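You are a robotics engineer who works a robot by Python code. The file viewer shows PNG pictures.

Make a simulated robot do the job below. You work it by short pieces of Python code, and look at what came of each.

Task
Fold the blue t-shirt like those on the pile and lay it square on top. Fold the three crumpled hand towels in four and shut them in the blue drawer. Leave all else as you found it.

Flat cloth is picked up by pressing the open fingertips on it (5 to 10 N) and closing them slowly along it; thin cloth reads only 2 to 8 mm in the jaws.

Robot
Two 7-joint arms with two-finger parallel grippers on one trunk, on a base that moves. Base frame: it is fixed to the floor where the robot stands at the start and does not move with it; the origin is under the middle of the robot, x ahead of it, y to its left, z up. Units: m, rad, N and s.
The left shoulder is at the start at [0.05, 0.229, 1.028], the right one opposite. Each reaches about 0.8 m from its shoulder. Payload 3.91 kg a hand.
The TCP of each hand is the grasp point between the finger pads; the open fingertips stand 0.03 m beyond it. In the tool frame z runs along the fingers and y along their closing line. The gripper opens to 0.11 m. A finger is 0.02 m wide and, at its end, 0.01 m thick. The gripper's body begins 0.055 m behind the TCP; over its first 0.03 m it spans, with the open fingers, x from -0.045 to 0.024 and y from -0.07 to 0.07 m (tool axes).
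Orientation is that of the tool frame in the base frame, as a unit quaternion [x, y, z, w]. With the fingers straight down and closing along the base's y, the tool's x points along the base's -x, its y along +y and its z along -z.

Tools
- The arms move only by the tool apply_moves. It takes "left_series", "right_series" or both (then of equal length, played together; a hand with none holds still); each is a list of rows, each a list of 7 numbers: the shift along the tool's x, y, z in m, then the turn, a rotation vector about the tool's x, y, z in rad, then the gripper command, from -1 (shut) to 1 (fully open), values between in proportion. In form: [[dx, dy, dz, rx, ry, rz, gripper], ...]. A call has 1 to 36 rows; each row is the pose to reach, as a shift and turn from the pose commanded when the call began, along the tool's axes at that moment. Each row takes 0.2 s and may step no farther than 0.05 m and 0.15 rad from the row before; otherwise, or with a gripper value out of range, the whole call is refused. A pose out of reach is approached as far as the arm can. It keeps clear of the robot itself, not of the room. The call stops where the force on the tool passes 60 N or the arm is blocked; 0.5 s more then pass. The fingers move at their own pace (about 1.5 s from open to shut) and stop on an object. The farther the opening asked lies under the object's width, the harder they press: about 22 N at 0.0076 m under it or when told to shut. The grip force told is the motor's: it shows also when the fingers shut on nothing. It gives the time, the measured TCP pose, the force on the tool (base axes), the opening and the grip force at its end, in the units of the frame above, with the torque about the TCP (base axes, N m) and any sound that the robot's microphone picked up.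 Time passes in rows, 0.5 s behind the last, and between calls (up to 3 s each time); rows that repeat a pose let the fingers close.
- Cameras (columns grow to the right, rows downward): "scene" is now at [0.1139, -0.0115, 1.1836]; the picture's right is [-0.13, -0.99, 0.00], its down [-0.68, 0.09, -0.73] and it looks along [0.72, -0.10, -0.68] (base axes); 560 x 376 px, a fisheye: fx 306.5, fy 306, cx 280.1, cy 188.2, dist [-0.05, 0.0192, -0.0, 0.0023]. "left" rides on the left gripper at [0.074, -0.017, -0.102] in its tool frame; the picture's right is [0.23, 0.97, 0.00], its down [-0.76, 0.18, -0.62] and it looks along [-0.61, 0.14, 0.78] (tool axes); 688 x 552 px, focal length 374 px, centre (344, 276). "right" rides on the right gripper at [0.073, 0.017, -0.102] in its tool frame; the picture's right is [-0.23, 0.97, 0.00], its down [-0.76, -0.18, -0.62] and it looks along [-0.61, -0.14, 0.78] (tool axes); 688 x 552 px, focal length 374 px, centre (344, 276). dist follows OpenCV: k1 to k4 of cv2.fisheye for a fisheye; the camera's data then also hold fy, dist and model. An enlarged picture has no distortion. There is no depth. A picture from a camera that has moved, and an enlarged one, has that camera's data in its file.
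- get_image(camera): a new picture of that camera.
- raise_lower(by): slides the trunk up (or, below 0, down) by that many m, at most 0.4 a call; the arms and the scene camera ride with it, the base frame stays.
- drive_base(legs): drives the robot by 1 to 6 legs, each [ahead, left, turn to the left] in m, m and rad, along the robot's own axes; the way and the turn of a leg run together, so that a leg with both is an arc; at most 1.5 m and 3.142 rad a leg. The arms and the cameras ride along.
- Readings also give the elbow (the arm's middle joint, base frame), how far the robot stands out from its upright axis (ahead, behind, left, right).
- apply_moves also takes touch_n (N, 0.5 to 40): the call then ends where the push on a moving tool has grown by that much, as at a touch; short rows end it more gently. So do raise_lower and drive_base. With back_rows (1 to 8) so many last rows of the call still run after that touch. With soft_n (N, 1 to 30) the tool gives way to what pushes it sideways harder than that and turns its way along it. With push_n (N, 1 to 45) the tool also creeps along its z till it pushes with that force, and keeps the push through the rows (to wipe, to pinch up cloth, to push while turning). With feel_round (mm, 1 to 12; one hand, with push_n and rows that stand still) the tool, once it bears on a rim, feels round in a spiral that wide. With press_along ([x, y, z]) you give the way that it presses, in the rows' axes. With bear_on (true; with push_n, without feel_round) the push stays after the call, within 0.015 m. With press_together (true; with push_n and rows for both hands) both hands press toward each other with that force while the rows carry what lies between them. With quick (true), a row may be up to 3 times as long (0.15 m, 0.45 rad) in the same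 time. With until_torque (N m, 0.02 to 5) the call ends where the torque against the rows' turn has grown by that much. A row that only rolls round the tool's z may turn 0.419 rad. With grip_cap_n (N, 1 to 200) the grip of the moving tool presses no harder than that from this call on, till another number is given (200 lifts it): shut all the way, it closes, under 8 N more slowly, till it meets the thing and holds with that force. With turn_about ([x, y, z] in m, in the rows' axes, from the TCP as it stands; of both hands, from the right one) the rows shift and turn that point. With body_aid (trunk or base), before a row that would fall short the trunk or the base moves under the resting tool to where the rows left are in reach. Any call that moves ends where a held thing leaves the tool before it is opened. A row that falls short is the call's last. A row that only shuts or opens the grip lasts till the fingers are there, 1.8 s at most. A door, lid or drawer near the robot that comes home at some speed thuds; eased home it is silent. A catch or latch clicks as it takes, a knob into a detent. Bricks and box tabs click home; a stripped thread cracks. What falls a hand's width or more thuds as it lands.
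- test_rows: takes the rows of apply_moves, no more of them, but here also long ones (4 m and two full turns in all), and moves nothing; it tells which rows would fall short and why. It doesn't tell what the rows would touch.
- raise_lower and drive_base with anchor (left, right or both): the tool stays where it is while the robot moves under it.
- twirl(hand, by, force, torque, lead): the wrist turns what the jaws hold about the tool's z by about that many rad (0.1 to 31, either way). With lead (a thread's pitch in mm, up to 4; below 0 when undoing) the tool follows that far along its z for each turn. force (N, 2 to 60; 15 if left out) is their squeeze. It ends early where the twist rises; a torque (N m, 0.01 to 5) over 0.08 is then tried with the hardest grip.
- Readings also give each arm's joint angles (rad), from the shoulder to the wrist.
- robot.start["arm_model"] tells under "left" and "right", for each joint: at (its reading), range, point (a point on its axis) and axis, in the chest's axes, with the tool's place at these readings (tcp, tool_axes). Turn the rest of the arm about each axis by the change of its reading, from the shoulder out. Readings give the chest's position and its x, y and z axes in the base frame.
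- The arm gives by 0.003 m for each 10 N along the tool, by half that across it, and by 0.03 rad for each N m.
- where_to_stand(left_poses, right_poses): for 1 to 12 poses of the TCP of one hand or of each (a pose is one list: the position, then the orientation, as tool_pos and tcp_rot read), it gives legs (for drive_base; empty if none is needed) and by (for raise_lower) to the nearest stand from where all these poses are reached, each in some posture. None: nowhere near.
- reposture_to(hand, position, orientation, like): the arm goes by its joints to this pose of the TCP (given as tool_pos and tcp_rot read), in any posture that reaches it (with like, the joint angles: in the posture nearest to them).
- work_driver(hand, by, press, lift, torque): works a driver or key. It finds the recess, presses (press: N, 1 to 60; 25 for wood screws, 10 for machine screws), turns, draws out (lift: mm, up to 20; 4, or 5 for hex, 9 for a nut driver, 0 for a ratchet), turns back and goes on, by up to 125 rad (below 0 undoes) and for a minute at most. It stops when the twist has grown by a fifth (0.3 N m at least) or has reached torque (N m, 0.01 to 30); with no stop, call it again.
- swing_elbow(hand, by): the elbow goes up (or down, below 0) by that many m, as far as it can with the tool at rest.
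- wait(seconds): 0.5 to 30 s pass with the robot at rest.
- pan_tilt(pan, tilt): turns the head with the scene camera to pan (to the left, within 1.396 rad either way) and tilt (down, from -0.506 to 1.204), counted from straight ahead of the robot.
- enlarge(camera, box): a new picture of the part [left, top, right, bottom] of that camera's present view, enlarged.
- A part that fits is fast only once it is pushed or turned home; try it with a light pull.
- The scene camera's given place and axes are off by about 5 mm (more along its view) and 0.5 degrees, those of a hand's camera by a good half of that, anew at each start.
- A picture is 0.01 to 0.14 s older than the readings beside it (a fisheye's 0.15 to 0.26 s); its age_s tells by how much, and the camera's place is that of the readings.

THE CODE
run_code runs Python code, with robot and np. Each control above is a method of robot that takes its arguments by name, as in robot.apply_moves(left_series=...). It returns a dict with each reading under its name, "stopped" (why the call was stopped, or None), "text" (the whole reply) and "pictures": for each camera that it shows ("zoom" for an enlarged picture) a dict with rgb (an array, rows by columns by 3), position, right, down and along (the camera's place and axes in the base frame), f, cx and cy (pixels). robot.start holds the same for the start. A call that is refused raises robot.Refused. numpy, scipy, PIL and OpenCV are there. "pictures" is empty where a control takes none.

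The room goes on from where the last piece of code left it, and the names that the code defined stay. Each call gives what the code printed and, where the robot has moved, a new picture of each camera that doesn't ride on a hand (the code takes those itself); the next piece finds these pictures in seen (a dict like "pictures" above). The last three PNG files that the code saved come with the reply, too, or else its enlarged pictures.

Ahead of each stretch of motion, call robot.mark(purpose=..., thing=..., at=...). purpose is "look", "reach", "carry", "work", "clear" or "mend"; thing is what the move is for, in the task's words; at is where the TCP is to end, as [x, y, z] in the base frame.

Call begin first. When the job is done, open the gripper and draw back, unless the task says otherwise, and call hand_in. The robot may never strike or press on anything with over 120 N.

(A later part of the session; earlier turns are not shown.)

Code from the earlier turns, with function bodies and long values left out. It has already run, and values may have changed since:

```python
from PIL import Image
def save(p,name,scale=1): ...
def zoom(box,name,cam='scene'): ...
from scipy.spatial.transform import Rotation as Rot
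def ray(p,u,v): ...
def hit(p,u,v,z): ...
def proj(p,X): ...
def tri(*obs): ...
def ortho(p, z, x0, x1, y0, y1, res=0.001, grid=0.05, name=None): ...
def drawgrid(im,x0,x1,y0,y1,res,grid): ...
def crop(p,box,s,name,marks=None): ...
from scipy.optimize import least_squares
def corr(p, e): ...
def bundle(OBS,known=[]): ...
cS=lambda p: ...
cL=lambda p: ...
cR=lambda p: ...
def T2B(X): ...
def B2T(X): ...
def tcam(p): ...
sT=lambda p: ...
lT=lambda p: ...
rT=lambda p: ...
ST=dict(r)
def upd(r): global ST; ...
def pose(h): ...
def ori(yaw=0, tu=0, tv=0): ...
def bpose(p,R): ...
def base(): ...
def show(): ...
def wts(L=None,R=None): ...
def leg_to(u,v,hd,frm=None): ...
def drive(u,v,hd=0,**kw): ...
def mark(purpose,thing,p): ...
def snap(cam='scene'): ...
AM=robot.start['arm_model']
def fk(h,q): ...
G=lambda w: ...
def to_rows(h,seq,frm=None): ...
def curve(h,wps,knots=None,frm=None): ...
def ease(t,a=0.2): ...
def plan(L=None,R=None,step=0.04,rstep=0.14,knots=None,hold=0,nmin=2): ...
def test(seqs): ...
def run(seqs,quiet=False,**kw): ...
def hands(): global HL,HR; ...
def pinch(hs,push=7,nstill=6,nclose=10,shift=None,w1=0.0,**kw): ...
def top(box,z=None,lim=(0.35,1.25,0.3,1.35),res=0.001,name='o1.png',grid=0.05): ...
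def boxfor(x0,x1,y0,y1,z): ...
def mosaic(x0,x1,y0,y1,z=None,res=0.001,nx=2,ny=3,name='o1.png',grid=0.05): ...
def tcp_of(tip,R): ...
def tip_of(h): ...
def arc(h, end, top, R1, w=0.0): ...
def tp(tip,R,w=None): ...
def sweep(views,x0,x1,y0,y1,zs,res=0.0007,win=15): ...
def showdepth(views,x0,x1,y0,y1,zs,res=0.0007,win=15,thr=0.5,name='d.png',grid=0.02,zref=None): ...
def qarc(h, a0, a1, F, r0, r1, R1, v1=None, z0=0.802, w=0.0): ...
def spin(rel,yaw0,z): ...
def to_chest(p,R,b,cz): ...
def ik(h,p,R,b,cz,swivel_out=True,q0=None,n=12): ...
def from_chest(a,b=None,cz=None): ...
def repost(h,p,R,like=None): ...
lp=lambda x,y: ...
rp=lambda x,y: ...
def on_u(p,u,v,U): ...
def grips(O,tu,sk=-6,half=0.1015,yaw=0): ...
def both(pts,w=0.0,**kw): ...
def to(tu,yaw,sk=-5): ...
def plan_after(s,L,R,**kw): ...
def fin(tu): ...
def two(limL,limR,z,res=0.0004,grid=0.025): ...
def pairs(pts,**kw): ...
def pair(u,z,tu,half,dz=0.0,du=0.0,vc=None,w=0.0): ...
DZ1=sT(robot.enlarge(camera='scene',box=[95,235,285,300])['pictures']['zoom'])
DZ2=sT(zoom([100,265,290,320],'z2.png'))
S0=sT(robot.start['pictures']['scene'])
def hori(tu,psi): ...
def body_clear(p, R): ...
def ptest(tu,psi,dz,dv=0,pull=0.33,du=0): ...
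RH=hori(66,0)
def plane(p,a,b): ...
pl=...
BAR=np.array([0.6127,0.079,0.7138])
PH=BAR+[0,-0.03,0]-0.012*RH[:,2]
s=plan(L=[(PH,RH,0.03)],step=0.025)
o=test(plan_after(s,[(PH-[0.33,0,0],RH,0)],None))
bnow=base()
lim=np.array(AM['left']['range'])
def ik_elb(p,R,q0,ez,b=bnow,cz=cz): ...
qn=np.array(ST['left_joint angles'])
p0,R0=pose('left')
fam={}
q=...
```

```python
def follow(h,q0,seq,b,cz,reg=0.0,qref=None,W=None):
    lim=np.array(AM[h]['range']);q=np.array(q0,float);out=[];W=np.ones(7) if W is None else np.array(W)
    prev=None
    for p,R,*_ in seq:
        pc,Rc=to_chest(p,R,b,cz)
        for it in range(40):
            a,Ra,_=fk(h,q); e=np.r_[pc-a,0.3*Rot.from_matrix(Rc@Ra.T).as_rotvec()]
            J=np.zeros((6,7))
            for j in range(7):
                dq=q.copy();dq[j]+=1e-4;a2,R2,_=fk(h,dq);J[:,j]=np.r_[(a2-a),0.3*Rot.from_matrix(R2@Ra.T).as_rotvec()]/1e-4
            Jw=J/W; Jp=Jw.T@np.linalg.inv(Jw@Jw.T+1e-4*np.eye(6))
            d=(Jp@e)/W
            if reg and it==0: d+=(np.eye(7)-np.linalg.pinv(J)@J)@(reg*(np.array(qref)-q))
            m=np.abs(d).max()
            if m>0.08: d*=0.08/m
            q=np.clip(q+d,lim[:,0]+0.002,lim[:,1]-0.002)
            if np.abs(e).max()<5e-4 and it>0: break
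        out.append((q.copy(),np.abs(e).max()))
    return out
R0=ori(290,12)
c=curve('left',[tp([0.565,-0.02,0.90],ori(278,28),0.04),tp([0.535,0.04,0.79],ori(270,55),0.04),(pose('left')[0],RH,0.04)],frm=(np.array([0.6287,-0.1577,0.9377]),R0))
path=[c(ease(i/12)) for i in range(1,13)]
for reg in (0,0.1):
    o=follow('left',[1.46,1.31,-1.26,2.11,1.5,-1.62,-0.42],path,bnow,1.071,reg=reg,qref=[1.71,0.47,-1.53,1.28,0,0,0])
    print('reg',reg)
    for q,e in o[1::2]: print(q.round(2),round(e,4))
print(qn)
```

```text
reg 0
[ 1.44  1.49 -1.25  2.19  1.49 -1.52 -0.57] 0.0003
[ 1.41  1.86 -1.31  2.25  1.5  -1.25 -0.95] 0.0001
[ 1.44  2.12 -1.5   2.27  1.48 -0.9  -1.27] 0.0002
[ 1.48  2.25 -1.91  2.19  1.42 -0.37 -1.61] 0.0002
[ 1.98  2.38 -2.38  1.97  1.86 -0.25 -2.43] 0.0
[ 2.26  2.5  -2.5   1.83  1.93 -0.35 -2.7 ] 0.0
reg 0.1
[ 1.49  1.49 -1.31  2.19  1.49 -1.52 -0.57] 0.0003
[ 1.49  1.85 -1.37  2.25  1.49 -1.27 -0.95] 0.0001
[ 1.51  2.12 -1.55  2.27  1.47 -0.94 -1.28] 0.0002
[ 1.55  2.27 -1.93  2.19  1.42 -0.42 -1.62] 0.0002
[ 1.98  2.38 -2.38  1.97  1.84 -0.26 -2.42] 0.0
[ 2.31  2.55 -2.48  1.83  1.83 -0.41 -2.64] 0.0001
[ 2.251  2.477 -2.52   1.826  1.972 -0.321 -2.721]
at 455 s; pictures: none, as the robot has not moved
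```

```python
def moved(p,R,b0,b1,dz=0):
    t=b1[2]-b0[2];Rz=Rot.from_euler('z',t).as_matrix()
    return Rz@(p-[b0[0],b0[1],0])+[b1[0],b1[1],dz],Rz@R
def simpath(h,q,frm,wps,b,cz,n=14,knots=None):
    c=curve(h,wps,knots,frm=frm); path=[c(ease(i/n)) for i in range(1,n+1)]
    o=follow(h,q,path,b,cz); lim=np.array(AM[h]['range'])
    Q=np.array([x[0] for x in o]); mg=np.minimum(Q-lim[:,0],lim[:,1]-Q).min(0)
    return Q,max(x[1] for x in o),mg,path[-1][:2]
p0,R0=pose('left')
for b1 in [(0.12,-0.44,0.6),(0.10,-0.42,0.75),(0.05,-0.35,0.45)]:
    b1=np.array(b1); f=moved(p0,R0,bnow,b1)
    print('stand',b1,'hand after drive',f[0].round(3))
    for name,wps in dict(direct=[(PH-0.07*RH[:,2],RH,0.04)],
            up=[(f[0]+[0.06,-0.02,0.17],Rot.from_euler('z',b1[2]*0.7).as_matrix()@ori(275,30),0.04),tp([0.46,0.08,0.86],ori(275,40),0.04),(PH-0.07*RH[:,2],RH,0.04)]).items():
        Q,e,mg,f2=simpath('left',qn,f,wps,b1,1.071)
        print('  ',name,Q[-1].round(2),round(e,4),mg.round(2))
        Q,e,mg,f3=simpath('left',Q[-1],f2,[(PH,RH,0)],b1,1.071,n=3)
        Q2,e2,mg2,f4=simpath('left',Q[-1],f3,[(PH-[0.34,0,0],RH,0)],b1,1.071,n=9)
        print('      grasp',Q[-1].round(2),'pulled',Q2[-1].round(2),round(e2,4),mg2.round(2))
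```

```text
stand [ 0.12 -0.44  0.6 ] hand after drive [0.081 0.176 0.741]
   direct [ 2.97  2.56 -2.56  2.09  0.59 -0.77 -1.78] 0.3353 [0.   0.   0.   0.43 0.9  1.24 0.29]
      grasp [ 2.97  2.56 -2.56  2.11  0.34 -0.76 -1.6 ] pulled [ 2.67  2.56 -2.56  1.96  1.52 -0.8  -2.68] 0.3831 [0.   0.   0.   0.4  1.35 1.21 0.33]
   up [ 0.79  0.71 -1.15  1.39  0.97 -0.19 -1.51] 0.0004 [0.81 0.16 0.08 0.39 0.91 1.   0.38]
      grasp [ 1.12  0.49 -1.71  1.01  1.29  0.09 -1.47] pulled [-0.03  1.4  -0.84  1.89  1.03  0.3  -1.59] 0.0003 [1.12 0.94 0.98 0.63 1.57 1.7  1.34]
stand [ 0.1  -0.42  0.75] hand after drive [-0.031  0.184  0.741]
   direct [ 2.9   2.56 -2.56  2.51 -0.21 -0.92 -1.2 ] 0.4299 [0.   0.   0.   0.   0.9  1.08 0.29]
      grasp [ 2.83  2.56 -2.56  2.51 -0.69 -1.22 -0.99] pulled [ 1.52  1.03 -2.56  1.85 -1.48 -0.59  1.23] 0.5574 [0.2  0.   0.   0.   1.39 0.67 1.75]
   up [ 0.95  0.44 -1.33  1.18  1.14 -0.17 -1.65] 0.0005 [0.82 0.17 0.08 0.38 0.91 0.96 0.39]
      grasp [ 0.92  0.1  -1.09  0.67  1.86 -0.27 -2.65] pulled [ 1.11  1.19 -2.    1.85  1.49  0.34 -1.92] 0.0005 [1.77 0.58 0.57 0.66 0.85 1.66 0.48]
stand [ 0.05 -0.35  0.45] hand after drive [0.103 0.265 0.741]
   direct [ 1.51  0.56 -2.34  1.49  2.56  0.56 -2.26] 0.051 [0.7  0.1  0.   0.56 0.3  1.29 0.29]
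      grasp [ 1.36  0.38 -2.23  1.1   2.44  0.4  -2.12] pulled [ 1.39  1.24 -2.56  2.11  1.99  0.83 -2.34] 0.0004 [1.52 0.81 0.   0.41 0.38 1.17 0.66]
   up [ 0.51  0.53 -0.74  1.49  0.45 -0.44 -1.28] 0.0004 [0.81 0.17 0.08 0.39 0.91 0.72 0.39]
      grasp [ 0.7   0.37 -0.88  1.1   0.56 -0.28 -1.37] pulled [-0.6   0.9  -0.13  2.11  0.21 -0.13 -1.12] 0.0003 [0.55 0.8  1.72 0.41 2.34 1.63 1.65]
at 455 s; pictures: none, as the robot has not moved
```

```python
res=[]
for b1 in [(0.27,-0.48,0.35),(0.26,-0.48,0.42)]:
  b1=np.array(b1); f=moved(p0,R0,bnow,b1)
  print('stand',b1,'hand after drive',f[0].round(3))
  for up,tl_,w2 in [(0.17,30,[0.55,-0.02,0.88]),(0.17,30,[0.52,0.03,0.86]),(0.12,40,[0.54,0.0,0.84]),(0.2,25,[0.56,-0.06,0.90]),(0.15,35,[0.55,-0.06,0.85])]:
    wps=[(f[0]+[0.03,-0.06,up],Rot.from_euler('z',b1[2]*0.7).as_matrix()@ori(275,tl_),0.04),tp(w2,ori(275,tl_+8),0.04),(PH-0.07*RH[:,2],RH,0.04)]
    Q,e,mg,f2=simpath('left',qn,f,wps,b1,1.071)
    print('  ',up,tl_,w2,Q[-1].round(2),round(e,4),mg.round(2))
    if e<0.003:
        Q,e,mg,f3=simpath('left',Q[-1],f2,[(PH,RH,0)],b1,1.071,n=3)
        Q2,e2,mg2,f4=simpath('left',Q[-1],f3,[(PH-[0.34,0,0],RH,0)],b1,1.071,n=9)
        print('      grasp',Q[-1].round(2),'pulled',Q2[-1].round(2),round(e2,4),mg2.round(2))
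```

```text
stand [ 0.27 -0.48  0.35] hand after drive [0.384 0.127 0.741]
   0.17 30 [0.55, -0.02, 0.88] [-1.14  1.98 -0.01  1.82  1.76  0.78 -1.72] 0.0002 [0.01 0.09 0.07 0.21 0.68 1.22 0.36]
      grasp [-1.15  2.32  0.02  1.68  2.    0.98 -1.61] pulled [-1.1   1.78 -0.78  1.71  1.4   1.46 -1.67] 0.0948 [0.   0.27 1.79 0.69 0.88 0.55 1.28]
   0.17 30 [0.52, 0.03, 0.86] [-0.34  1.43 -0.4   1.82  1.33  0.26 -1.7 ] 0.0004 [0.75 0.14 0.07 0.27 0.62 1.72 0.36]
      grasp [ 0.13  1.2  -0.72  1.63  1.06  0.09 -1.52] pulled [-0.75  1.73 -1.05  1.71  1.32  1.38 -1.65] 0.0005 [0.4  0.81 1.51 0.69 1.47 0.63 1.33]
   0.12 40 [0.54, 0.0, 0.84] [-0.08  1.48 -0.71  1.82  1.42  0.31 -1.74] 0.0005 [0.78 0.13 0.07 0.22 0.38 1.69 0.34]
      grasp [ 0.18  1.22 -0.79  1.63  1.2   0.11 -1.64] pulled [-0.51  1.71 -1.25  1.71  1.29  1.34 -1.64] 0.0004 [0.64 0.83 1.31 0.69 1.51 0.67 1.32]
   0.2 25 [0.56, -0.06, 0.9] [ 0.48  1.51 -1.31  1.82 -1.67 -0.36  1.39] 0.0005 [0.81 0.16 0.08 0.13 0.83 1.39 0.38]
      grasp [ 0.55  1.29 -1.27  1.63 -1.65 -0.25  1.33] pulled [ 0.09  1.71 -1.77  1.7  -1.93 -1.26  1.53] 0.0004 [1.24 0.85 0.8  0.69 0.93 0.75 1.47]
   0.15 35 [0.55, -0.06, 0.85] [-1.14  1.98 -0.01  1.82  1.76  0.78 -1.72] 0.0004 [0.01 0.03 0.07 0.09 0.4  1.22 0.36]
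      grasp [-1.15  2.32  0.02  1.68  2.    0.98 -1.61] pulled [-1.1   1.78 -0.78  1.71  1.4   1.46 -1.67] 0.0948 [0.   0.27 1.79 0.69 0.88 0.55 1.28]
stand [ 0.26 -0.48  0.42] hand after drive [0.332 0.134 0.741]
   0.17 30 [0.55, -0.02, 0.88] [-1.15  2.23 -0.    1.78  1.88  0.9  -1.66] 0.0367 [0.   0.01 0.07 0.22 0.72 1.11 0.37]
   0.17 30 [0.52, 0.03, 0.86] [-1.15  2.2   0.02  1.78  1.87  0.87 -1.67] 0.037 [0.   0.14 0.07 0.27 0.64 1.14 0.36]
   0.12 40 [0.54, 0.0, 0.84] [-1.15  2.2   0.02  1.78  1.87  0.87 -1.67] 0.037 [0.   0.13 0.07 0.22 0.36 1.14 0.34]
   0.2 25 [0.56, -0.06, 0.9] [-1.15  2.19  0.03  1.78 -1.28 -0.86  1.47] 0.0375 [0.   0.16 0.08 0.21 0.83 1.15 0.39]
   0.15 35 [0.55, -0.06, 0.85] [-1.15  2.21  0.02  1.78  1.87  0.88 -1.66] 0.0369 [0.   0.   0.07 0.12 0.26 1.13 0.36]
at 455 s; pictures: none, as the robot has not moved
```

```python
import time
def fkJ(h,q):
    m=AM[h]; R=np.eye(3); t=np.zeros(3); pts=[];ax=[]
    for i in range(7):
        a=np.array(m['axis'][i]); a=a/np.linalg.norm(a); p=np.array(m['point'][i])
        pts.append(R@p+t);ax.append(R@a)
        th=q[i]-m['at'][i];K=np.array([[0,-a[2],a[1]],[a[2],0,-a[0]],[-a[1],a[0],0]]);Ri=np.eye(3)+np.sin(th)*K+(1-np.cos(th))*K@K
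        t=R@(p-Ri@p)+t; R=R@Ri
    tcp=R@np.array(m['tcp'])+t;pts=np.array(pts);ax=np.array(ax)
    return tcp,R@np.array(m['tool_axes']).T,np.vstack([np.cross(ax,tcp-pts).T,0.3*ax.T]),pts
def follow(h,q0,seq,b,cz):
    lim=np.array(AM[h]['range']);q=np.array(q0,float);out=[]
    for p,R,*_ in seq:
        pc,Rc=to_chest(p,R,b,cz)
        for it in range(30):
            a,Ra,J,_=fkJ(h,q); D=Rc@Ra.T; e=np.r_[pc-a,0.15*np.array([D[2,1]-D[1,2],D[0,2]-D[2,0],D[1,0]-D[0,1]])]
            if np.abs(e).max()<5e-4 and it>0: break
            d=J.T@np.linalg.solve(J@J.T+1e-4*np.eye(6),e);m=np.abs(d).max()
            if m>0.08: d*=0.08/m
            q=np.clip(q+d,lim[:,0]+0.002,lim[:,1]-0.002)
        out.append((q.copy(),np.abs(e).max()))
    return out
rng=np.random.default_rng(1);res=[];t0=time.time()
b1=np.array([0.10,-0.42,0.55]); f=moved(p0,R0,bnow,b1); print(f[0])
while time.time()-t0<40:
    x=rng.uniform([0.0,-0.10,0.08,20,0.34,-0.02,0.80,30,0.3],[0.12,0.0,0.22,50,0.50,0.12,0.92,55,1.0])
    wps=[(f[0]+x[:3],Rot.from_euler('z',b1[2]*x[8]).as_matrix()@ori(272,x[3]),0.04),tp(x[4:7],ori(272,x[7]),0.04),(PH-0.07*RH[:,2],RH,0.04)]
    Q,e,mg,f2=simpath('left',qn,f,wps,b1,1.071,n=18)
    if e>0.002: continue
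    Q1,e1,mg1,f3=simpath('left',Q[-1],f2,[(PH,RH,0)],b1,1.071,n=3)
    Q2,e2,mg2,f4=simpath('left',Q1[-1],f3,[(PH-[0.35,0,0],RH,0)],b1,1.071,n=9)
    trav=np.abs(np.diff(np.vstack([qn,Q,Q1,Q2]),axis=0)).sum()
    res.append((trav+2*max(0,Q2[:,1].max()-1.3)*5+1000*max(e1,e2),x,Q[-1],Q2[-1],mg,mg2,np.abs(np.diff(Q,axis=0)).max()))
res.sort(key=lambda r:r[0]);print(len(res))
for r_ in res[:6]: print(round(r_[0],2),r_[1].round(2),'\n    pre',r_[2].round(2),'pulled',r_[3].round(2),'\n    ',r_[4].round(2),r_[5].round(2),round(r_[6],2))
```

```text
[0.09146417 0.19768822 0.7408    ]
580
16.2 [ 1.000e-02 -1.000e-02  8.000e-02  4.703e+01  4.000e-01  1.000e-01
  8.800e-01  5.321e+01  7.200e-01] 
    pre [ 0.88  0.75 -1.32  1.42  0.33 -0.17 -0.75] pulled [-0.62  1.14 -0.11  1.96  0.04  0.12 -0.79] 
     [0.75 0.12 0.06 0.4  0.89 1.52 0.32] [0.53 0.95 1.16 0.56 2.49 1.87 2.22] 0.27
16.27 [ 7.000e-02 -2.000e-02  1.100e-01  4.521e+01  4.800e-01  8.000e-02
  8.100e-01  5.359e+01  3.400e-01] 
    pre [ 0.89  0.75 -1.34  1.42  0.3  -0.17 -0.71] pulled [-0.62  1.13 -0.1   1.96  0.    0.12 -0.75] 
     [0.75 0.11 0.06 0.49 0.89 1.41 0.31] [0.53 0.95 1.16 0.56 2.53 1.87 2.25] 0.24
16.37 [ 6.000e-02 -3.000e-02  8.000e-02  3.897e+01  4.800e-01  1.000e-01
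  8.600e-01  4.620e+01  4.100e-01] 
    pre [ 0.87  0.75 -1.3   1.42  0.38 -0.17 -0.81] pulled [-0.62  1.14 -0.11  1.96  0.1   0.12 -0.84] 
     [0.75 0.11 0.06 0.47 0.89 1.39 0.3 ] [0.53 0.95 1.17 0.56 2.44 1.87 2.16] 0.36
16.41 [ 3.000e-02 -4.000e-02  1.100e-01  4.581e+01  4.100e-01  1.200e-01
  8.100e-01  4.335e+01  6.200e-01] 
    pre [ 0.84  0.74 -1.26  1.42  0.46 -0.18 -0.92] pulled [-0.62  1.15 -0.12  1.96  0.2   0.12 -0.94] 
     [0.76 0.11 0.07 0.37 0.89 1.47 0.32] [0.53 0.95 1.19 0.56 2.34 1.86 2.05] 0.28
16.44 [ 3.000e-02 -2.000e-02  1.100e-01  4.494e+01  3.500e-01  1.000e-01
  8.200e-01  3.938e+01  5.200e-01] 
    pre [ 0.89  0.75 -1.33  1.42  0.31 -0.17 -0.72] pulled [-0.62  1.13 -0.1   1.96  0.02  0.12 -0.76] 
     [0.75 0.11 0.07 0.39 0.89 1.38 0.31] [0.53 0.95 1.16 0.56 2.52 1.87 2.24] 0.25
16.44 [ 1.000e-01 -2.000e-02  9.000e-02  4.227e+01  3.800e-01  9.000e-02
  8.200e-01  3.781e+01  3.400e-01] 
    pre [ 0.9   0.75 -1.35  1.42  0.28 -0.17 -0.68] pulled [-0.62  1.13 -0.1   1.96 -0.02  0.12 -0.72] 
     [0.74 0.11 0.06 0.48 0.89 1.33 0.31] [0.53 0.96 1.15 0.56 2.56 1.87 2.28] 0.27
at 455 s; pictures: none, as the robot has not moved
```

```python
x=res[1][1]
mark('mend','blue drawer',PH-0.07*RH[:,2])
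drive(0.10,-0.42,0.55)
b1=base(); f=pose('left')
wps=[(f[0]+x[:3],Rot.from_euler('z',b1[2]*x[8]).as_matrix()@ori(272,x[3]),0.04),tp(x[4:7],ori(272,x[7]),0.04),(PH-0.07*RH[:,2],RH,0.04)]
Q,e,mg,f2=simpath('left',ST['left_joint angles'],f,wps,b1,1.071,n=18); print(Q[-1].round(2),e,mg.round(2))
s=plan(L=wps,step=0.045)
o=test(s)
o2=test(plan_after(plan_after(s,[(PH,RH,0.04)],None),[(PH-[0.33,0,0],RH,0)],None))
if 'every row is in reach' in o['text'] and 'every row is in reach' in o2['text']:
    r=run(s); hands()
    sc=snap('scene'); Image.fromarray(sc['rgb']).resize((1120,752),Image.BICUBIC).save('sc.png')
```

```text
t 457.1 stopped None base [ 0.099 -0.42   0.55 ] chest z 1.071 out [0.43, 0.3, 0.63, 0.58]
left [0.0948 0.1991 0.741 ] z [ 0.78  0.48 -0.4 ] y [0.35 0.21 0.91] F [-1.2 -2.8 -0.2] w 0.0409 g 0.1 elb [-0.23  -0.117  0.91 ] q [ 2.25  2.48 -2.52  1.83  1.97 -0.32 -2.72]
right [ 0.5822 -0.4742  0.995 ] z [ 0.15  0.09 -0.99] y [-0.73 -0.66 -0.17] F [ 0.3  0.3 -0.3] w 0.0384 g 0.1 elb [ 0.492 -0.782  1.146] q [ 2.31  1.23 -2.    2.14  1.78 -1.56 -0.88]
[ 0.89  0.75 -1.34  1.42  0.3  -0.17 -0.71] 0.0004224193832723655 [0.74 0.13 0.05 0.5  0.9  1.41 0.32]
test: 19 rows; every row is in reach
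test: 32 rows; every row is in reach
t 461.5 stopped None base [ 0.099 -0.419  0.55 ] chest z 1.0712 out [0.66, 0.3, 0.5, 0.58]
left [0.5372 0.0492 0.7478] z [ 0.91 -0.   -0.41] y [ 0.41 -0.    0.91] F [-1.  -2.8 -0.2] w 0.0409 g 0.1 elb [0.081 0.07  0.924] q [ 0.89  0.75 -1.34  1.42  0.31 -0.17 -0.72]
right [ 0.5818 -0.4739  0.995 ] z [ 0.15  0.09 -0.99] y [-0.73 -0.66 -0.17] F [ 0.2  0.6 -0.6] w 0.0384 g 0.0 elb [ 0.492 -0.782  1.146] q [ 2.31  1.23 -2.    2.14  1.78 -1.56 -0.88]
  > left joints allow a turn about the tool's z of: [4.363, -5.411]
at 462 s; pictures: scene, hands.png, sc.png
```

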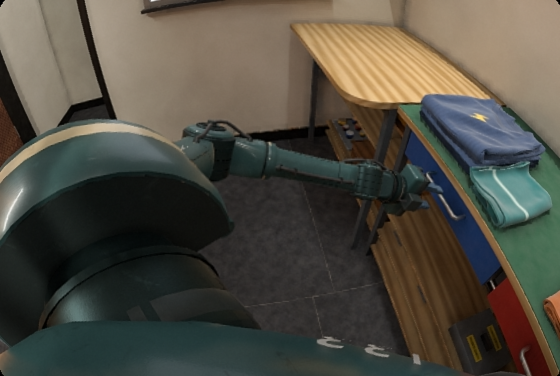

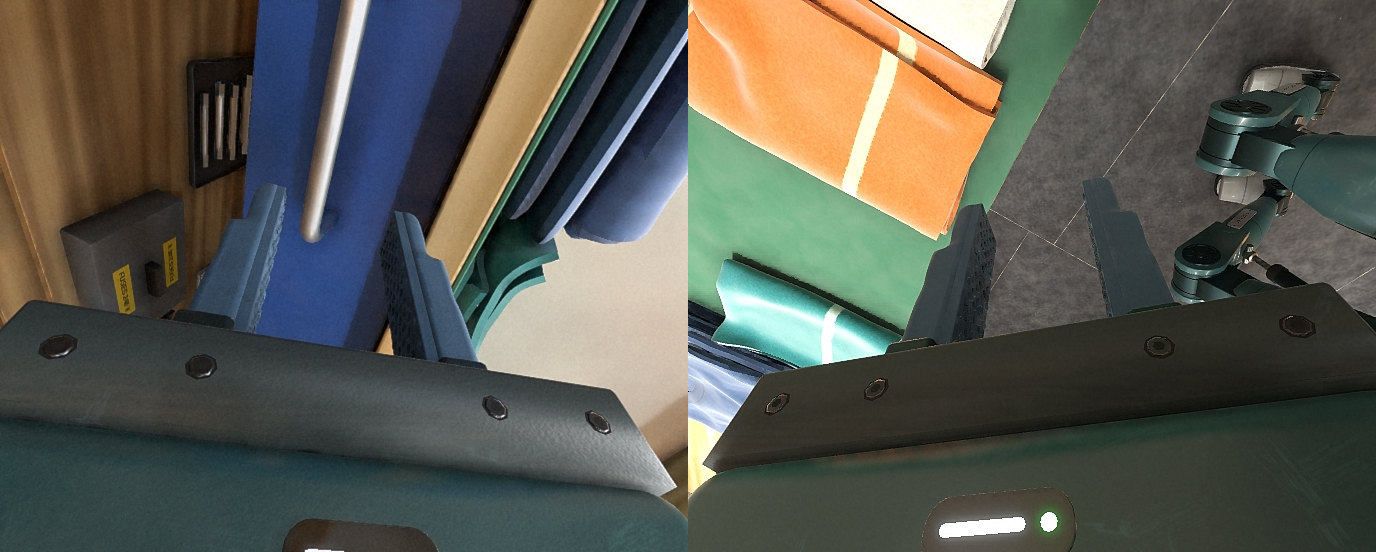

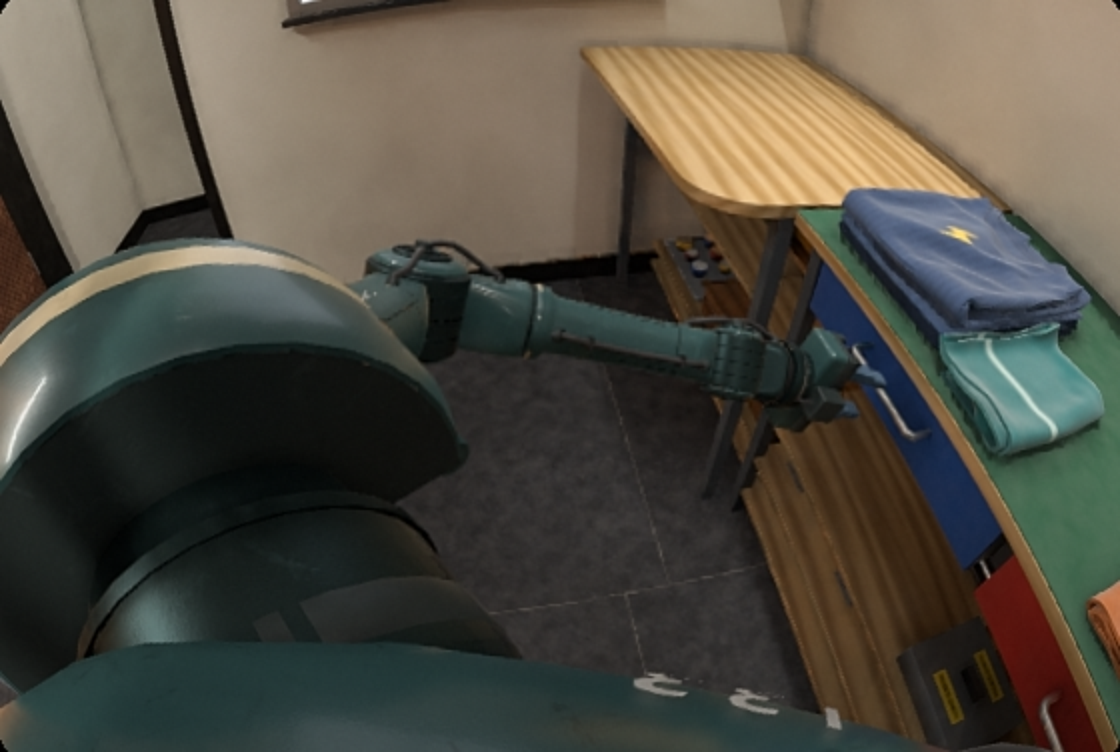

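```python
print(on_u(HL,356,5,0.6127),on_u(HL,328,150,0.6127),on_u(HL,313,228,0.6127))
zb=on_u(HL,328,150,0.6127)[2]
PH=np.array([0.6127,0.055,zb])-0.012*RH[:,2]; print(PH)
if abs(zb-0.7138)<0.006:
    mark('reach','blue drawer',PH)
    s=plan(L=[(PH,RH,0.03)],step=0.025)
    s['left']+=[(PH,RH,0.0)]*2
    r=run(s); hands()
    if not r['stopped'] and 0.005<r['left_gripper_width']<0.02:
        mark('work','blue drawer',PH-[0.30,0,0])
        p1,R1=pose('left')
        r=run({'left':[(p1-[d,0,0],R1,0) for d in (0.003,0.008,0.016,0.028,0.042,0.058,0.072,0.08)]},soft_n=12)
        print(r['text'][:600])
```

```text
[0.6127 0.118  0.7107] [0.6127 0.0579 0.7117] [0.6127 0.0118 0.7126]
[0.60173745 0.055      0.71658084]
t 463.4 stopped None base [ 0.099 -0.419  0.55 ] chest z 1.0709 out [0.71, 0.3, 0.42, 0.58]
left [0.6004 0.055  0.7134] z [ 0.91  0.   -0.41] y [0.41 0.   0.91] F [-2.8 -3.3 -2.5] w 0.0118 g 22.2 elb [0.155 0.038 0.918] q [ 0.99  0.5  -1.46  1.02  0.36 -0.02 -0.71]
right [ 0.5822 -0.4734  0.9948] z [ 0.15  0.09 -0.99] y [-0.73 -0.66 -0.17] F [ 0.3  0.5 -0.3] w 0.0384 g 0.0 elb [ 0.492 -0.782  1.146] q [ 2.31  1.23 -2.    2.14  1.78 -1.56 -0.88]
  > left joints allow a turn about the tool's z of: [4.538, -5.934]
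t 465.4 stopped None base [ 0.099 -0.419  0.55 ] chest z 1.071 out [0.65, 0.3, 0.49, 0.58]
left [0.5269 0.0549 0.7131] z [ 0.91  0.   -0.41] y [ 0.41 -0.    0.91] F [ 8.7 -2.6 -5.4] w 0.0118 g 22.1 elb [0.074 0.058 0.903] q [ 0.78  0.73 -1.26  1.35  0.26 -0.11 -0.74]
right [ 0.5828 -0.4734  0.9943] z [ 0.15  0.09 -0.99] y [-0.73 -0.66 -0.17] F [ 0.3  0.4 -0.1] w 0.0384 g 0.0 elb [ 0.492 -0.782  1.146] q [ 2.31  1.23 -2.    2.14  1.78 -1.56 -0.88]
  > left joints allow a turn about the tool's z of: [4.363, -5.585]
time_s: 465.4
left_tool_pos: [0.5237, -0.0796, 0.7131]
left_tcp_rot: [0.663, 0.514, 0.334, 0.429]
left_contact_force: [7.8, -4.7, -5.4]
left_moment: [0.31, -0.14, 0.47]
left_gripper_width: 0.0118
left_grip_force: 22.1
left_joint angles: [0.785, 0.726, -1.26, 1.354, 0.255, -0.108, -0.745]
left_elbow: [0.0858, 0.0377, 0.9029]
right_tool_pos: [0.4447, -0.605, 0.9943]
right_tcp_rot: [0.85, -0.519, 0.058, -0.063]
right_contact_force: [0.4, 0.3, -0.1]
right_moment: [-0.04, 0.06, -0.02]
right_gripper_width: 0.0384
right_grip_force: 0.0
right_joint angles: [2.307, 1.229, -2.005, 2.142, 1.775, -1.56, -
at 465 s; pictures: scene, hands.png
```

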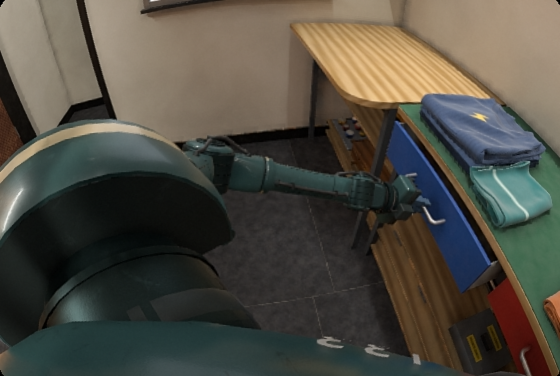

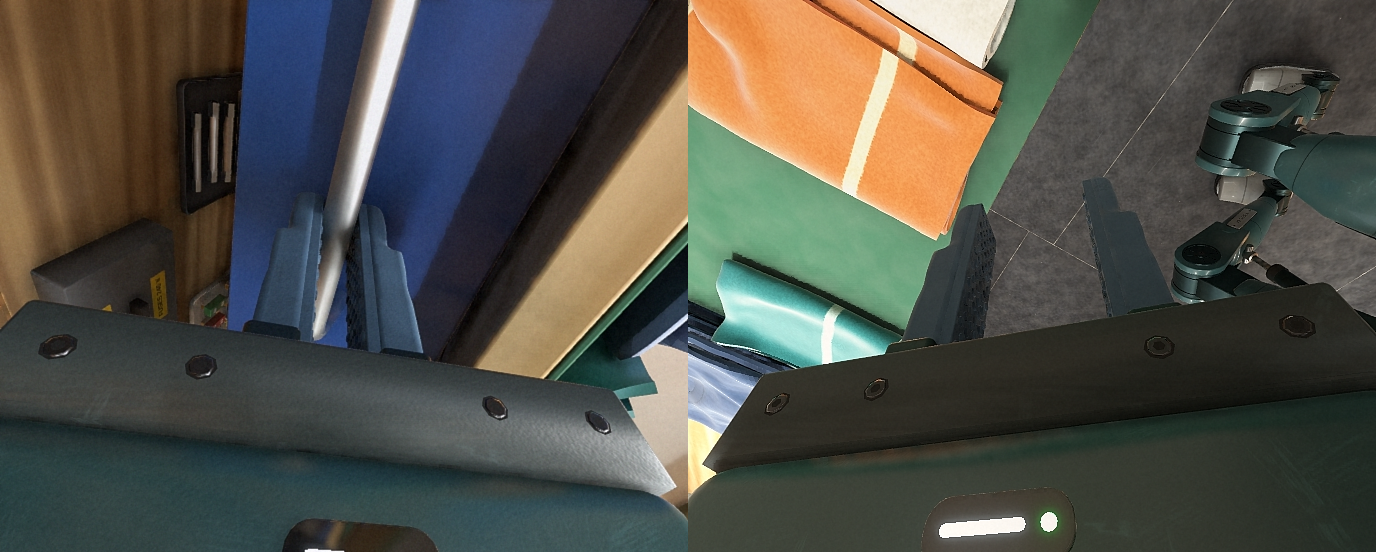

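```python
p1,R1=pose('left')
s=plan(L=[(p1-[0.135,0,0],R1,0)],step=0.025)
r=run(s,soft_n=12)
if not r['stopped'] and r['left_gripper_width']>0.008:
    p1,R1=pose('left'); dd=p1[0]-(0.6004-0.345)
    r=run({'left':[(p1-[dd*(i+1)/10,0,0],R1,0) for i in range(10)]},touch_n=14)
hands()
sc=snap('scene'); Image.fromarray(sc['rgb']).resize((1120,752),Image.BICUBIC).save('sc.png')
```

```text
t 467.2 stopped None base [ 0.099 -0.419  0.55 ] chest z 1.071 out [0.53, 0.3, 0.56, 0.58]
left [0.3915 0.0553 0.7135] z [ 0.91  0.01 -0.41] y [0.41 0.   0.91] F [ 9.2 -3.2 -6.3] w 0.0118 g 22.1 elb [-0.06   0.055  0.909] q [ 0.29  1.03 -0.87  1.74  0.1  -0.09 -0.72]
right [ 0.5828 -0.4734  0.9943] z [ 0.15  0.09 -0.99] y [-0.73 -0.66 -0.17] F [ 0.2  0.4 -0.1] w 0.0384 g 0.0 elb [ 0.492 -0.782  1.146] q [ 2.31  1.23 -2.    2.14  1.78 -1.56 -0.88]
  > left joints allow a turn about the tool's z of: [3.84, -5.585]
t 473.1 stopped None base [ 0.099 -0.419  0.55 ] chest z 1.071 out [0.44, 0.3, 0.58, 0.58]
left [0.2548 0.0556 0.7143] z [ 0.91  0.   -0.41] y [0.41 0.   0.91] F [10.2 -4.7 -6.6] w 0.0118 g 22.1 elb [-0.172  0.011  0.948] q [-0.58  1.13 -0.14  1.93  0.04  0.13 -0.78]
right [ 0.5826 -0.4734  0.9944] z [ 0.15  0.09 -0.99] y [-0.73 -0.66 -0.17] F [0.2 0.5 0.1] w 0.0384 g 0.1 elb [ 0.492 -0.782  1.146] q [ 2.31  1.23 -2.    2.14  1.78 -1.56 -0.88]
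  > left joints allow a turn about the tool's z of: [3.316, -4.712]
at 473 s; pictures: scene, hands.png, sc.png
```

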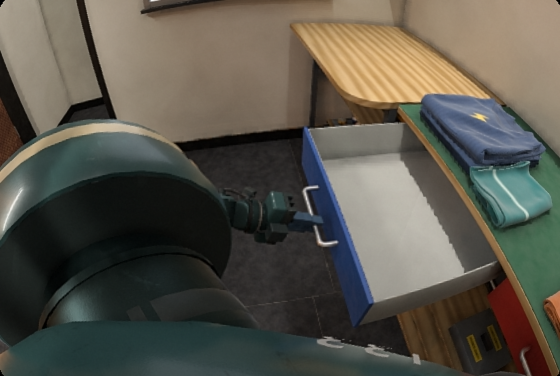

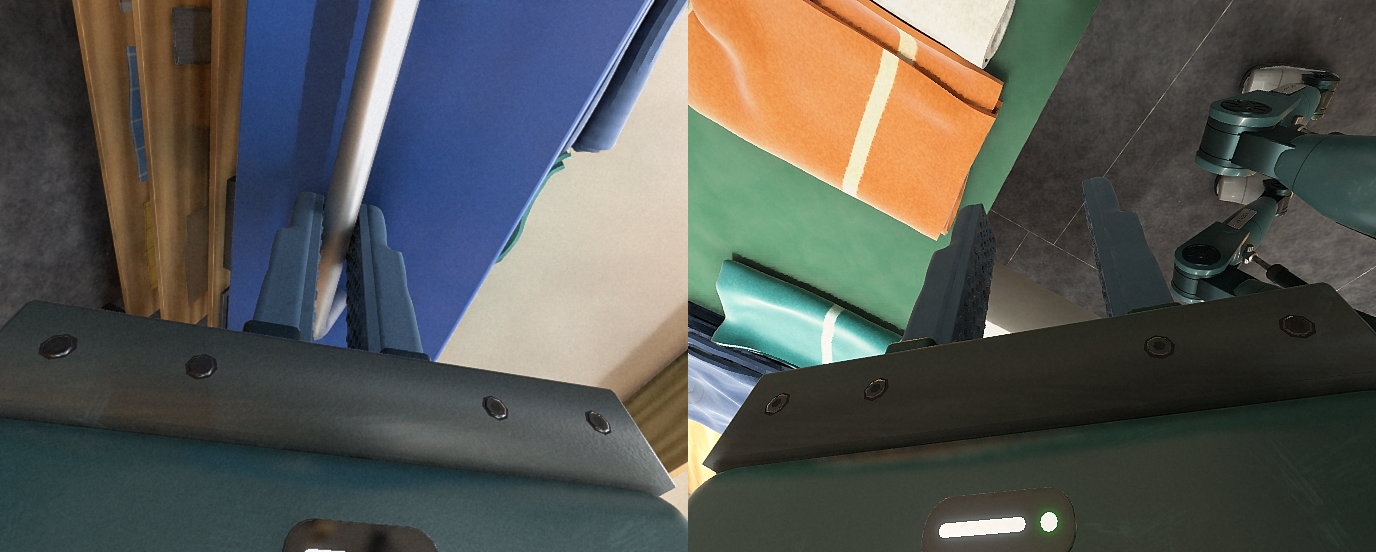

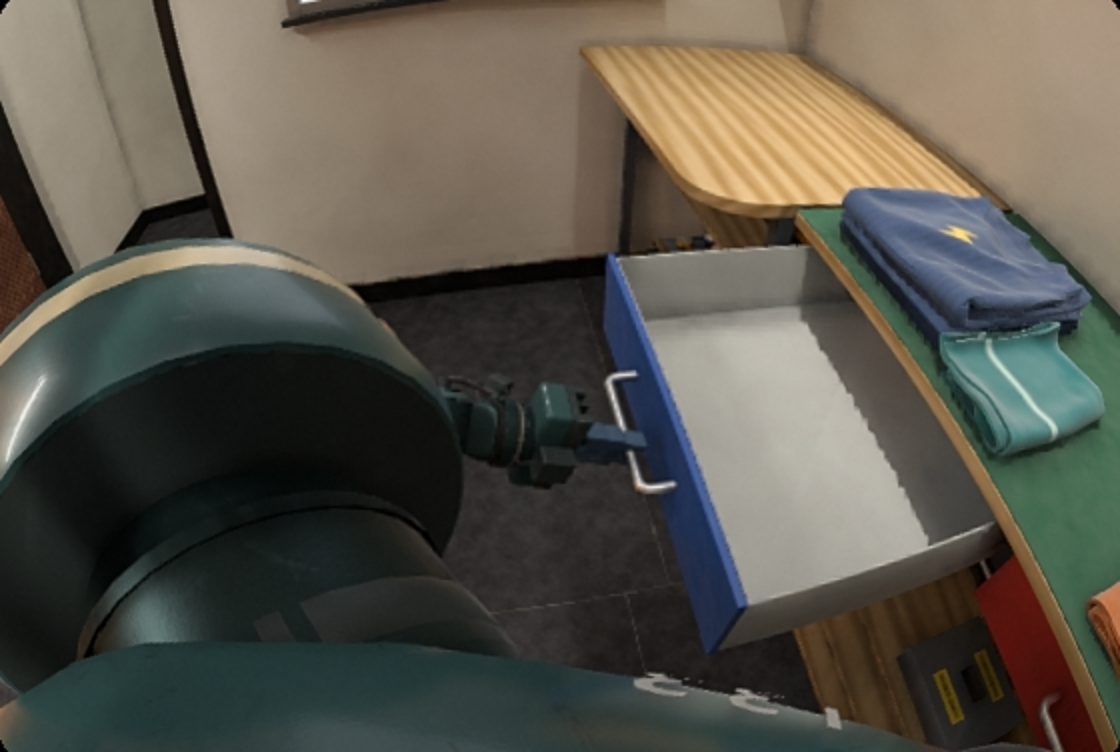

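```python
D4=sT(zoom([290,110,510,335],'z1.png'))
D4s=sc
print('front top right corner',[on_u(sc,747/2,603/2,u) for u in (0.304,0.315,0.32)])
print('front top left corner',[on_u(sc,612/2,254/2,u) for u in (0.304,0.315)])
print('front low right',[on_u(sc,708/2,652/2,u) for u in (0.304,)])
def on_v(p,u,v,V):
    o,d=ray(p,u,v); return (o+d*(V-o[1])/d[1]).round(4)
for V in (-0.155,-0.16,-0.167): print('right wall top',V,on_v(sc,755/2,602/2,V),on_v(sc,990/2,523/2,V))
for V in (0.305,0.315,0.325): print('left wall',V,'top',on_v(sc,700/2,252/2,V),'floor',on_v(sc,700/2,314/2,V))
```

```text
z1.png (560, 560, 3) {'position': array([ 0.0539, -0.3459,  1.2226]), 'right': array([ 0.9106, -0.4132, -0.001 ]), 'down': array([-0.2971, -0.6531, -0.6965]), 'along': array([ 0.2872,  0.6346, -0.7175]), 'f': 526.9, 'cx': -17.4, 'cy': 184.8, 'age_s': 0.23}
front top right corner [array([ 0.304 , -0.1732,  0.7906]), array([ 0.315 , -0.1635,  0.7624]), array([ 0.32  , -0.159 ,  0.7496])]
front top left corner [array([0.304 , 0.3004, 0.7856]), array([0.315 , 0.3411, 0.7571])]
front low right [array([ 0.304 , -0.1665,  0.6493])]
right wall top -0.155 [ 0.3332 -0.155   0.735 ] [ 0.63  -0.155  0.739]
right wall top -0.16 [ 0.3273 -0.16    0.7496] [ 0.6152 -0.16    0.7534]
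right wall top -0.167 [ 0.319  -0.167   0.7699] [ 0.5946 -0.167   0.7736]
left wall 0.305 top [0.4269 0.305  0.7745] floor [0.443 0.305 0.664]
left wall 0.315 top [0.4315 0.315  0.7674] floor [0.4479 0.315  0.6551]
left wall 0.325 top [0.4362 0.325  0.7602] floor [0.4528 0.325  0.6462]
at 473 s; pictures: z1.png
```

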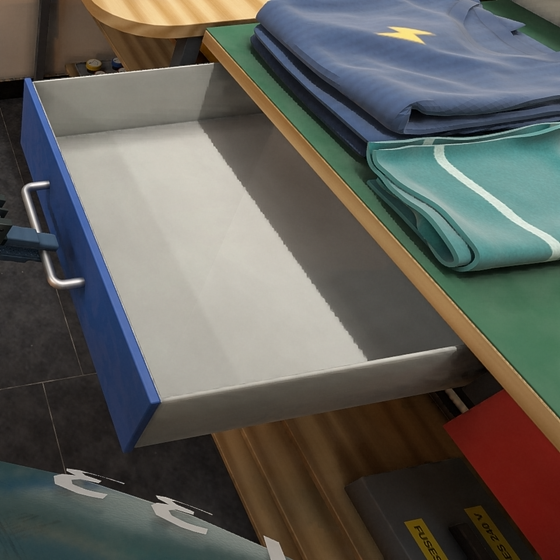

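```python
b1=base(); p1,R1=pose('left'); q=np.array(ST['left_joint angles'])
ZF=0.652
wps=[(p1-0.045*R1[:,2],R1,0.035),tp([0.25,0.04,0.83],ori(280,48),0.04),tp([0.38,0.0,0.93],ori(320,20),0.045),tp([0.50,0.0,0.96],ori(365,8,4),0.045)]
Q,e,mg,f=simpath('left',q,(p1,R1),wps,b1,1.071,n=20,knots=[0,0.6,1.6,2.8,4]); print('retreat',Q[-1].round(2),round(e,4),mg.round(2),np.abs(np.diff(Q,axis=0)).max().round(2)); print(Q[::3].round(2))
for b2 in [(0.27,-0.48,0.35),(0.28,-0.48,0.25)]:
    b2=np.array(b2); f2=moved(*f,b1,b2); q=Q[-1]; print(b2,'hand',f2[0].round(3))
    steps=[('teal pick',[tp([0.745,-0.10,0.88],ori(360,4,13),0.045),tp([0.745,-0.10,0.805],ori(360,4,13),0.045)]),
     ('lift',[tp([0.72,-0.08,0.97],ori(360,3,5),0)]),
     ('over 3',[tp([0.50,-0.02,0.97],ori(360,0,5),0),tp([0.462,0.28,0.80],ori(360,0,10),0)]),
     ('lay 3',[tp([0.462,0.19,0.68],ori(360,0,13),0)]),
     ('orange pick',[tp([0.47,0.1,0.86],ori(360,0,5),0),tp([0.70,-0.25,0.90],ori(360,4,-8),0),tp([0.757,-0.315,0.805],ori(360,4,-13),0.045)]),
     ('over 2',[tp([0.72,-0.31,0.97],ori(360,3,-5),0),tp([0.50,-0.1,0.96],ori(360,0,-5),0),tp([0.462,0.02,0.80],ori(360,0,-8),0)]),
     ('lay 2',[tp([0.462,0.125,0.68],ori(360,0,-13),0)]),
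     ('white pick',[tp([0.47,0.1,0.86],ori(360,0,-5),0),tp([0.70,-0.4,0.90],ori(360,6,-10),0),tp([0.77,-0.48,0.805],ori(360,6,-13),0.045)]),
     ('over 1',[tp([0.72,-0.46,0.97],ori(360,3,-5),0),tp([0.52,-0.2,0.96],ori(360,0,-5),0),tp([0.462,-0.135,0.80],ori(360,0,-8),0)]),
     ('lay 1',[tp([0.462,-0.03,0.68],ori(360,0,-13),0)])]
    for nm,w in steps:
        Qs,e,mg,f2=simpath('left',q,f2,w,b2,1.071,n=12); q=Qs[-1]
        el=np.array([fkJ('left',x)[3][3] for x in Qs])
        print('  %-12s'%nm,q.round(2),round(e,4),'min margin',mg.min().round(2),'q2max',Qs[:,1].max().round(2),'elbow zmin',(el[:,2].min()+1.071).round(2))
```

```text
retreat [-1.15  2.56  1.28  1.39  1.82 -1.44  0.38] 0.2672 [0.   0.   1.13 0.   1.04 0.57 2.21] 1.01
[[-0.59  1.13 -0.13  1.93  0.04  0.14 -0.78]
 [-0.89  1.13  0.13  1.98  0.05  0.2  -0.79]
 [-1.15  0.94  1.08  2.48 -0.07  0.12 -0.47]
 [-1.15  0.74  1.44  2.51  0.34 -0.2  -0.27]
 [-1.11  2.08  1.24  2.08  1.63 -1.2  -0.27]
 [-1.11  2.43  1.25  1.7   1.77 -1.33  0.16]
 [-1.15  2.56  1.28  1.41  1.82 -1.43  0.37]]
[ 0.27 -0.48  0.35] hand [ 0.742 -0.15   0.99 ]
  teal pick    [-1.15  2.56  0.9   1.39  1.73 -1.14  0.55] 0.0742 min margin 0.0 q2max 2.56 elbow zmin 1.17
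  lift         [-1.14  2.56  1.24  1.32  1.84 -1.56  0.33] 0.0722 min margin 0.0 q2max 2.56 elbow zmin 1.17
  over 3       [-1.15  1.88  0.75  1.1   1.73 -1.17 -0.56] 0.0005 min margin 0.0 q2max 2.52 elbow zmin 1.09
  lay 3        [-1.15  2.01  0.31  1.46  1.62 -0.7  -0.06] 0.0006 min margin 0.0 q2max 2.01 elbow zmin 1.1
  orange pick  [-1.15  2.56  1.04  1.5   2.04 -0.92  0.67] 0.1345 min margin 0.0 q2max 2.56 elbow zmin 1.12
  over 2       [-1.15  1.63  0.96  1.95  1.66 -1.37  0.05] 0.1326 min margin 0.0 q2max 2.56 elbow zmin 1.07
  lay 2        [-1.15  2.12  0.18  1.3   2.54 -0.84 -0.75] 0.0095 min margin 0.0 q2max 2.12 elbow zmin 1.07
  white pick   [-1.15  2.56  1.18  1.62  1.76 -0.86  1.22] 0.2483 min margin 0.0 q2max 2.56 elbow zmin 1.13
  over 1       [-1.15  1.84  0.9   2.36  1.57 -1.22  0.64] 0.2463 min margin 0.0 q2max 2.56 elbow zmin 1.1
  lay 1        [-1.15  1.94  0.42  1.89  1.79 -0.77  0.06] 0.0005 min margin 0.0 q2max 1.94 elbow zmin 1.09
[ 0.28 -0.48  0.25] hand [ 0.783 -0.198  0.99 ]
  teal pick    [-1.15  2.56  0.79  1.52  1.73 -1.11  0.61] 0.0286 min margin 0.0 q2max 2.56 elbow zmin 1.17
  lift         [-0.91  2.44  0.93  1.49  1.97 -1.44  0.36] 0.0152 min margin 0.0 q2max 2.56 elbow zmin 1.17
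  over 3       [-0.67  1.67  0.37  1.2   1.6  -1.22 -0.55] 0.0004 min margin 0.04 q2max 2.4 elbow zmin 1.02
  lay 3        [-0.9   1.7   0.21  1.54  1.4  -0.85 -0.06] 0.0005 min margin 0.25 q2max 1.7 elbow zmin 1.07
  orange pick  [-1.15  2.56  0.98  1.57  2.03 -0.89  0.71] 0.081 min margin 0.0 q2max 2.56 elbow zmin 1.01
  over 2       [-1.15  1.38  1.03  2.03  1.58 -1.49  0.03] 0.0773 min margin 0.0 q2max 2.56 elbow zmin 1.04
  lay 2        [-1.15  1.71  0.46  1.39  2.04 -1.01 -0.54] 0.0005 min margin 0.0 q2max 1.71 elbow zmin 1.04
  white pick   [-1.15  2.56  1.15  1.64  1.77 -0.86  1.22] 0.2027 min margin 0.0 q2max 2.56 elbow zmin 1.04
  over 1       [-1.15  1.57  0.91  2.46  1.5  -1.34  0.63] 0.2005 min margin 0.0 q2max 2.56 elbow zmin 1.07
  lay 1        [-1.15  1.59  0.53  1.97  1.58 -0.96  0.09] 0.0004 min margin 0.0 q2max 1.59 elbow zmin 1.05
at 473 s; pictures: none, as the robot has not moved
```

```python
def fill_sim(q,f2,b2,cz,verbose=True):
    worst=9;emax=0;q2m=0
    for nm,w in steps:
        Qs,e,mg,f2=simpath('left',q,f2,w,b2,cz,n=10); q=Qs[-1]
        el=np.array([fkJ('left',x)[3][3] for x in Qs]); worst=min(worst,mg.min());emax=max(emax,e);q2m=max(q2m,Qs[:,1].max())
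        if verbose: print('  %-12s'%nm,q.round(2),round(e,4),'min margin',mg.min().round(2),mg.argmin()+1,'q2max',Qs[:,1].max().round(2),'elbow zmin',(el[:,2].min()+cz).round(2))
    return worst,emax,q2m
qh=np.array(ST['left_joint angles'])
rng=np.random.default_rng(2);res=[];t0=time.time()
while time.time()-t0<45:
    x=rng.uniform([0.215,0.0,0.815,55,260,0.36,-0.05,0.83,35,265,0.50,-0.02,0.92],[0.26,0.18,0.84,85,300,0.50,0.2,0.88,75,320,0.56,0.14,0.95])
    wps=[(p1-0.04*R1[:,2],R1,0.035),(x[0:3],ori(x[4],x[3]),0.04),(x[5:8],ori(x[9],x[8]),0.045),tp(x[10:13],ori(365,8,4),0.045)]
    Q,e,mg,f=simpath('left',qh,(p1,R1),wps,b1,1.071,n=22)
    if e>0.002 or Q[-1][5]>0 or Q[-1][1]>1.2: continue
    trav=np.abs(np.diff(np.vstack([qh,Q]),axis=0)).sum()
    res.append((trav+10*max(0,0.15-mg.min())*5,x,Q[-1],mg,f,np.abs(np.diff(Q,axis=0)).max()))
res.sort(key=lambda r:r[0]);print(len(res))
for r_ in res[:5]: print(round(r_[0],2),list(r_[1].round(3)),'\n    ',r_[2].round(2),r_[3].round(2),round(r_[5],2))
if res:
  for b2 in [(0.27,-0.48,0.35),(0.28,-0.48,0.25)]:
    b2=np.array(b2); print(b2); fill_sim(res[0][2],moved(*res[0][4],b1,b2),b2,1.071)
```

```text
169
11.99 [np.float64(0.238), np.float64(0.158), np.float64(0.824), np.float64(77.246), np.float64(274.741), np.float64(0.389), np.float64(0.059), np.float64(0.857), np.float64(71.889), np.float64(306.03), np.float64(0.53), np.float64(0.118), np.float64(0.941)] 
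     [ 1.44  0.33 -0.82  0.86  0.93 -1.84 -0.13] [0.15 0.73 1.75 0.46 1.93 0.16 2.21] 0.51
12.04 [np.float64(0.245), np.float64(0.131), np.float64(0.821), np.float64(83.888), np.float64(264.675), np.float64(0.463), np.float64(0.023), np.float64(0.869), np.float64(46.002), np.float64(299.32), np.float64(0.54), np.float64(0.101), np.float64(0.921)] 
     [ 1.4   0.31 -0.84  0.88  0.93 -1.81 -0.09] [0.25 0.71 1.71 0.43 1.93 0.19 2.19] 0.73
12.11 [np.float64(0.247), np.float64(0.035), np.float64(0.832), np.float64(81.916), np.float64(282.012), np.float64(0.469), np.float64(0.014), np.float64(0.846), np.float64(48.793), np.float64(319.174), np.float64(0.554), np.float64(0.099), np.float64(0.938)] 
     [ 1.44  0.21 -0.71  0.76  0.79 -1.84 -0.15] [0.14 0.61 1.85 0.25 2.05 0.17 2.21] 0.44
12.16 [np.float64(0.25), np.float64(0.059), np.float64(0.818), np.float64(78.135), np.float64(297.829), np.float64(0.478), np.float64(-0.03), np.float64(0.853), np.float64(60.723), np.float64(297.062), np.float64(0.549), np.float64(0.138), np.float64(0.939)] 
     [ 1.49  0.19 -0.64  0.56  0.69 -1.78 -0.31] [0.14 0.59 1.83 0.32 2.15 0.19 2.21] 0.52
12.23 [np.float64(0.255), np.float64(0.064), np.float64(0.828), np.float64(81.819), np.float64(268.668), np.float64(0.44), np.float64(0.106), np.float64(0.845), np.float64(64.797), np.float64(306.407), np.float64(0.536), np.float64(0.014), np.float64(0.927)] 
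     [ 1.53  0.39 -1.24  1.19  1.32 -1.73  0.28] [0.2  0.8  1.19 0.42 1.55 0.28 2.21] 0.6
[ 0.27 -0.48  0.35]
  teal pick    [ 1.1   0.39 -0.94  1.34  0.78 -1.85  0.31] 0.0005 min margin 0.01 6 q2max 0.39 elbow zmin 0.95
  lift         [ 1.5   0.53 -1.04  1.32  1.26 -2.01  0.32] 0.0005 min margin 0.0 6 q2max 0.53 elbow zmin 0.95
  over 3       [ 1.19  1.32 -1.24  1.1   1.36 -1.4  -0.56] 0.0005 min margin 0.0 6 q2max 1.49 elbow zmin 1.04
  lay 3        [ 0.94  1.35 -1.38  1.46  1.23 -1.09 -0.13] 0.0003 min margin 0.62 6 q2max 1.37 elbow zmin 1.02
  orange pick  [ 1.27  0.24 -1.28  1.32  1.37 -1.51  0.67] 0.0005 min margin 0.23 6 q2max 1.5 elbow zmin 0.99
  over 2       [ 0.96  1.52 -1.11  1.95  1.63 -1.43  0.06] 0.0005 min margin 0.06 6 q2max 1.52 elbow zmin 1.0
  lay 2        [ 0.83  1.31 -1.21  1.3   1.71 -1.27 -0.45] 0.0005 min margin 0.58 4 q2max 1.51 elbow zmin 1.01
  white pick   [ 1.29 -0.18 -1.34  1.09  1.27 -1.44  0.86] 0.0004 min margin 0.23 2 q2max 1.47 elbow zmin 0.99
  over 1       [ 0.77  1.31 -0.93  2.36  1.46 -1.53  0.63] 0.0002 min margin 0.0 6 q2max 1.31 elbow zmin 1.01
  lay 1        [ 0.57  1.36 -1.03  1.89  1.48 -1.17  0.09] 0.0003 min margin 0.17 4 q2max 1.39 elbow zmin 1.01
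[ 0.28 -0.48  0.25]
  teal pick    [ 1.06  0.6  -0.96  1.51  0.88 -1.86  0.41] 0.0005 min margin 0.0 6 q2max 0.6 elbow zmin 0.95
  lift         [ 1.49  0.74 -1.06  1.49  1.35 -2.01  0.41] 0.0005 min margin 0.0 6 q2max 0.74 elbow zmin 0.95
  over 3       [ 1.16  1.53 -1.33  1.2   1.46 -1.32 -0.55] 0.0005 min margin 0.0 6 q2max 1.71 elbow zmin 1.06
  lay 3        [ 0.96  1.54 -1.52  1.54  1.3  -0.97 -0.1 ] 0.0004 min margin 0.7 6 q2max 1.57 elbow zmin 1.05
  orange pick  [ 1.26  0.42 -1.28  1.5   1.38 -1.49  0.77] 0.0005 min margin 0.27 6 q2max 1.73 elbow zmin 0.99
  over 2       [ 1.05  1.74 -1.29  2.03  1.69 -1.32  0.02] 0.0004 min margin 0.1 6 q2max 1.75 elbow zmin 1.0
  lay 2        [ 0.92  1.5  -1.46  1.39  1.86 -1.13 -0.49] 0.0004 min margin 0.5 4 q2max 1.73 elbow zmin 1.05
  white pick   [ 1.31 -0.   -1.38  1.28  1.3  -1.43  0.99] 0.0005 min margin 0.32 6 q2max 1.7 elbow zmin 0.99
  over 1       [ 0.85  1.57 -1.08  2.46  1.5  -1.34  0.63] 0.0003 min margin 0.04 4 q2max 1.57 elbow zmin 1.01
  lay 1        [ 0.67  1.56 -1.28  1.97  1.56 -0.98  0.09] 0.0004 min margin 0.07 4 q2max 1.62 elbow zmin 1.06
at 473 s; pictures: none, as the robot has not moved
```

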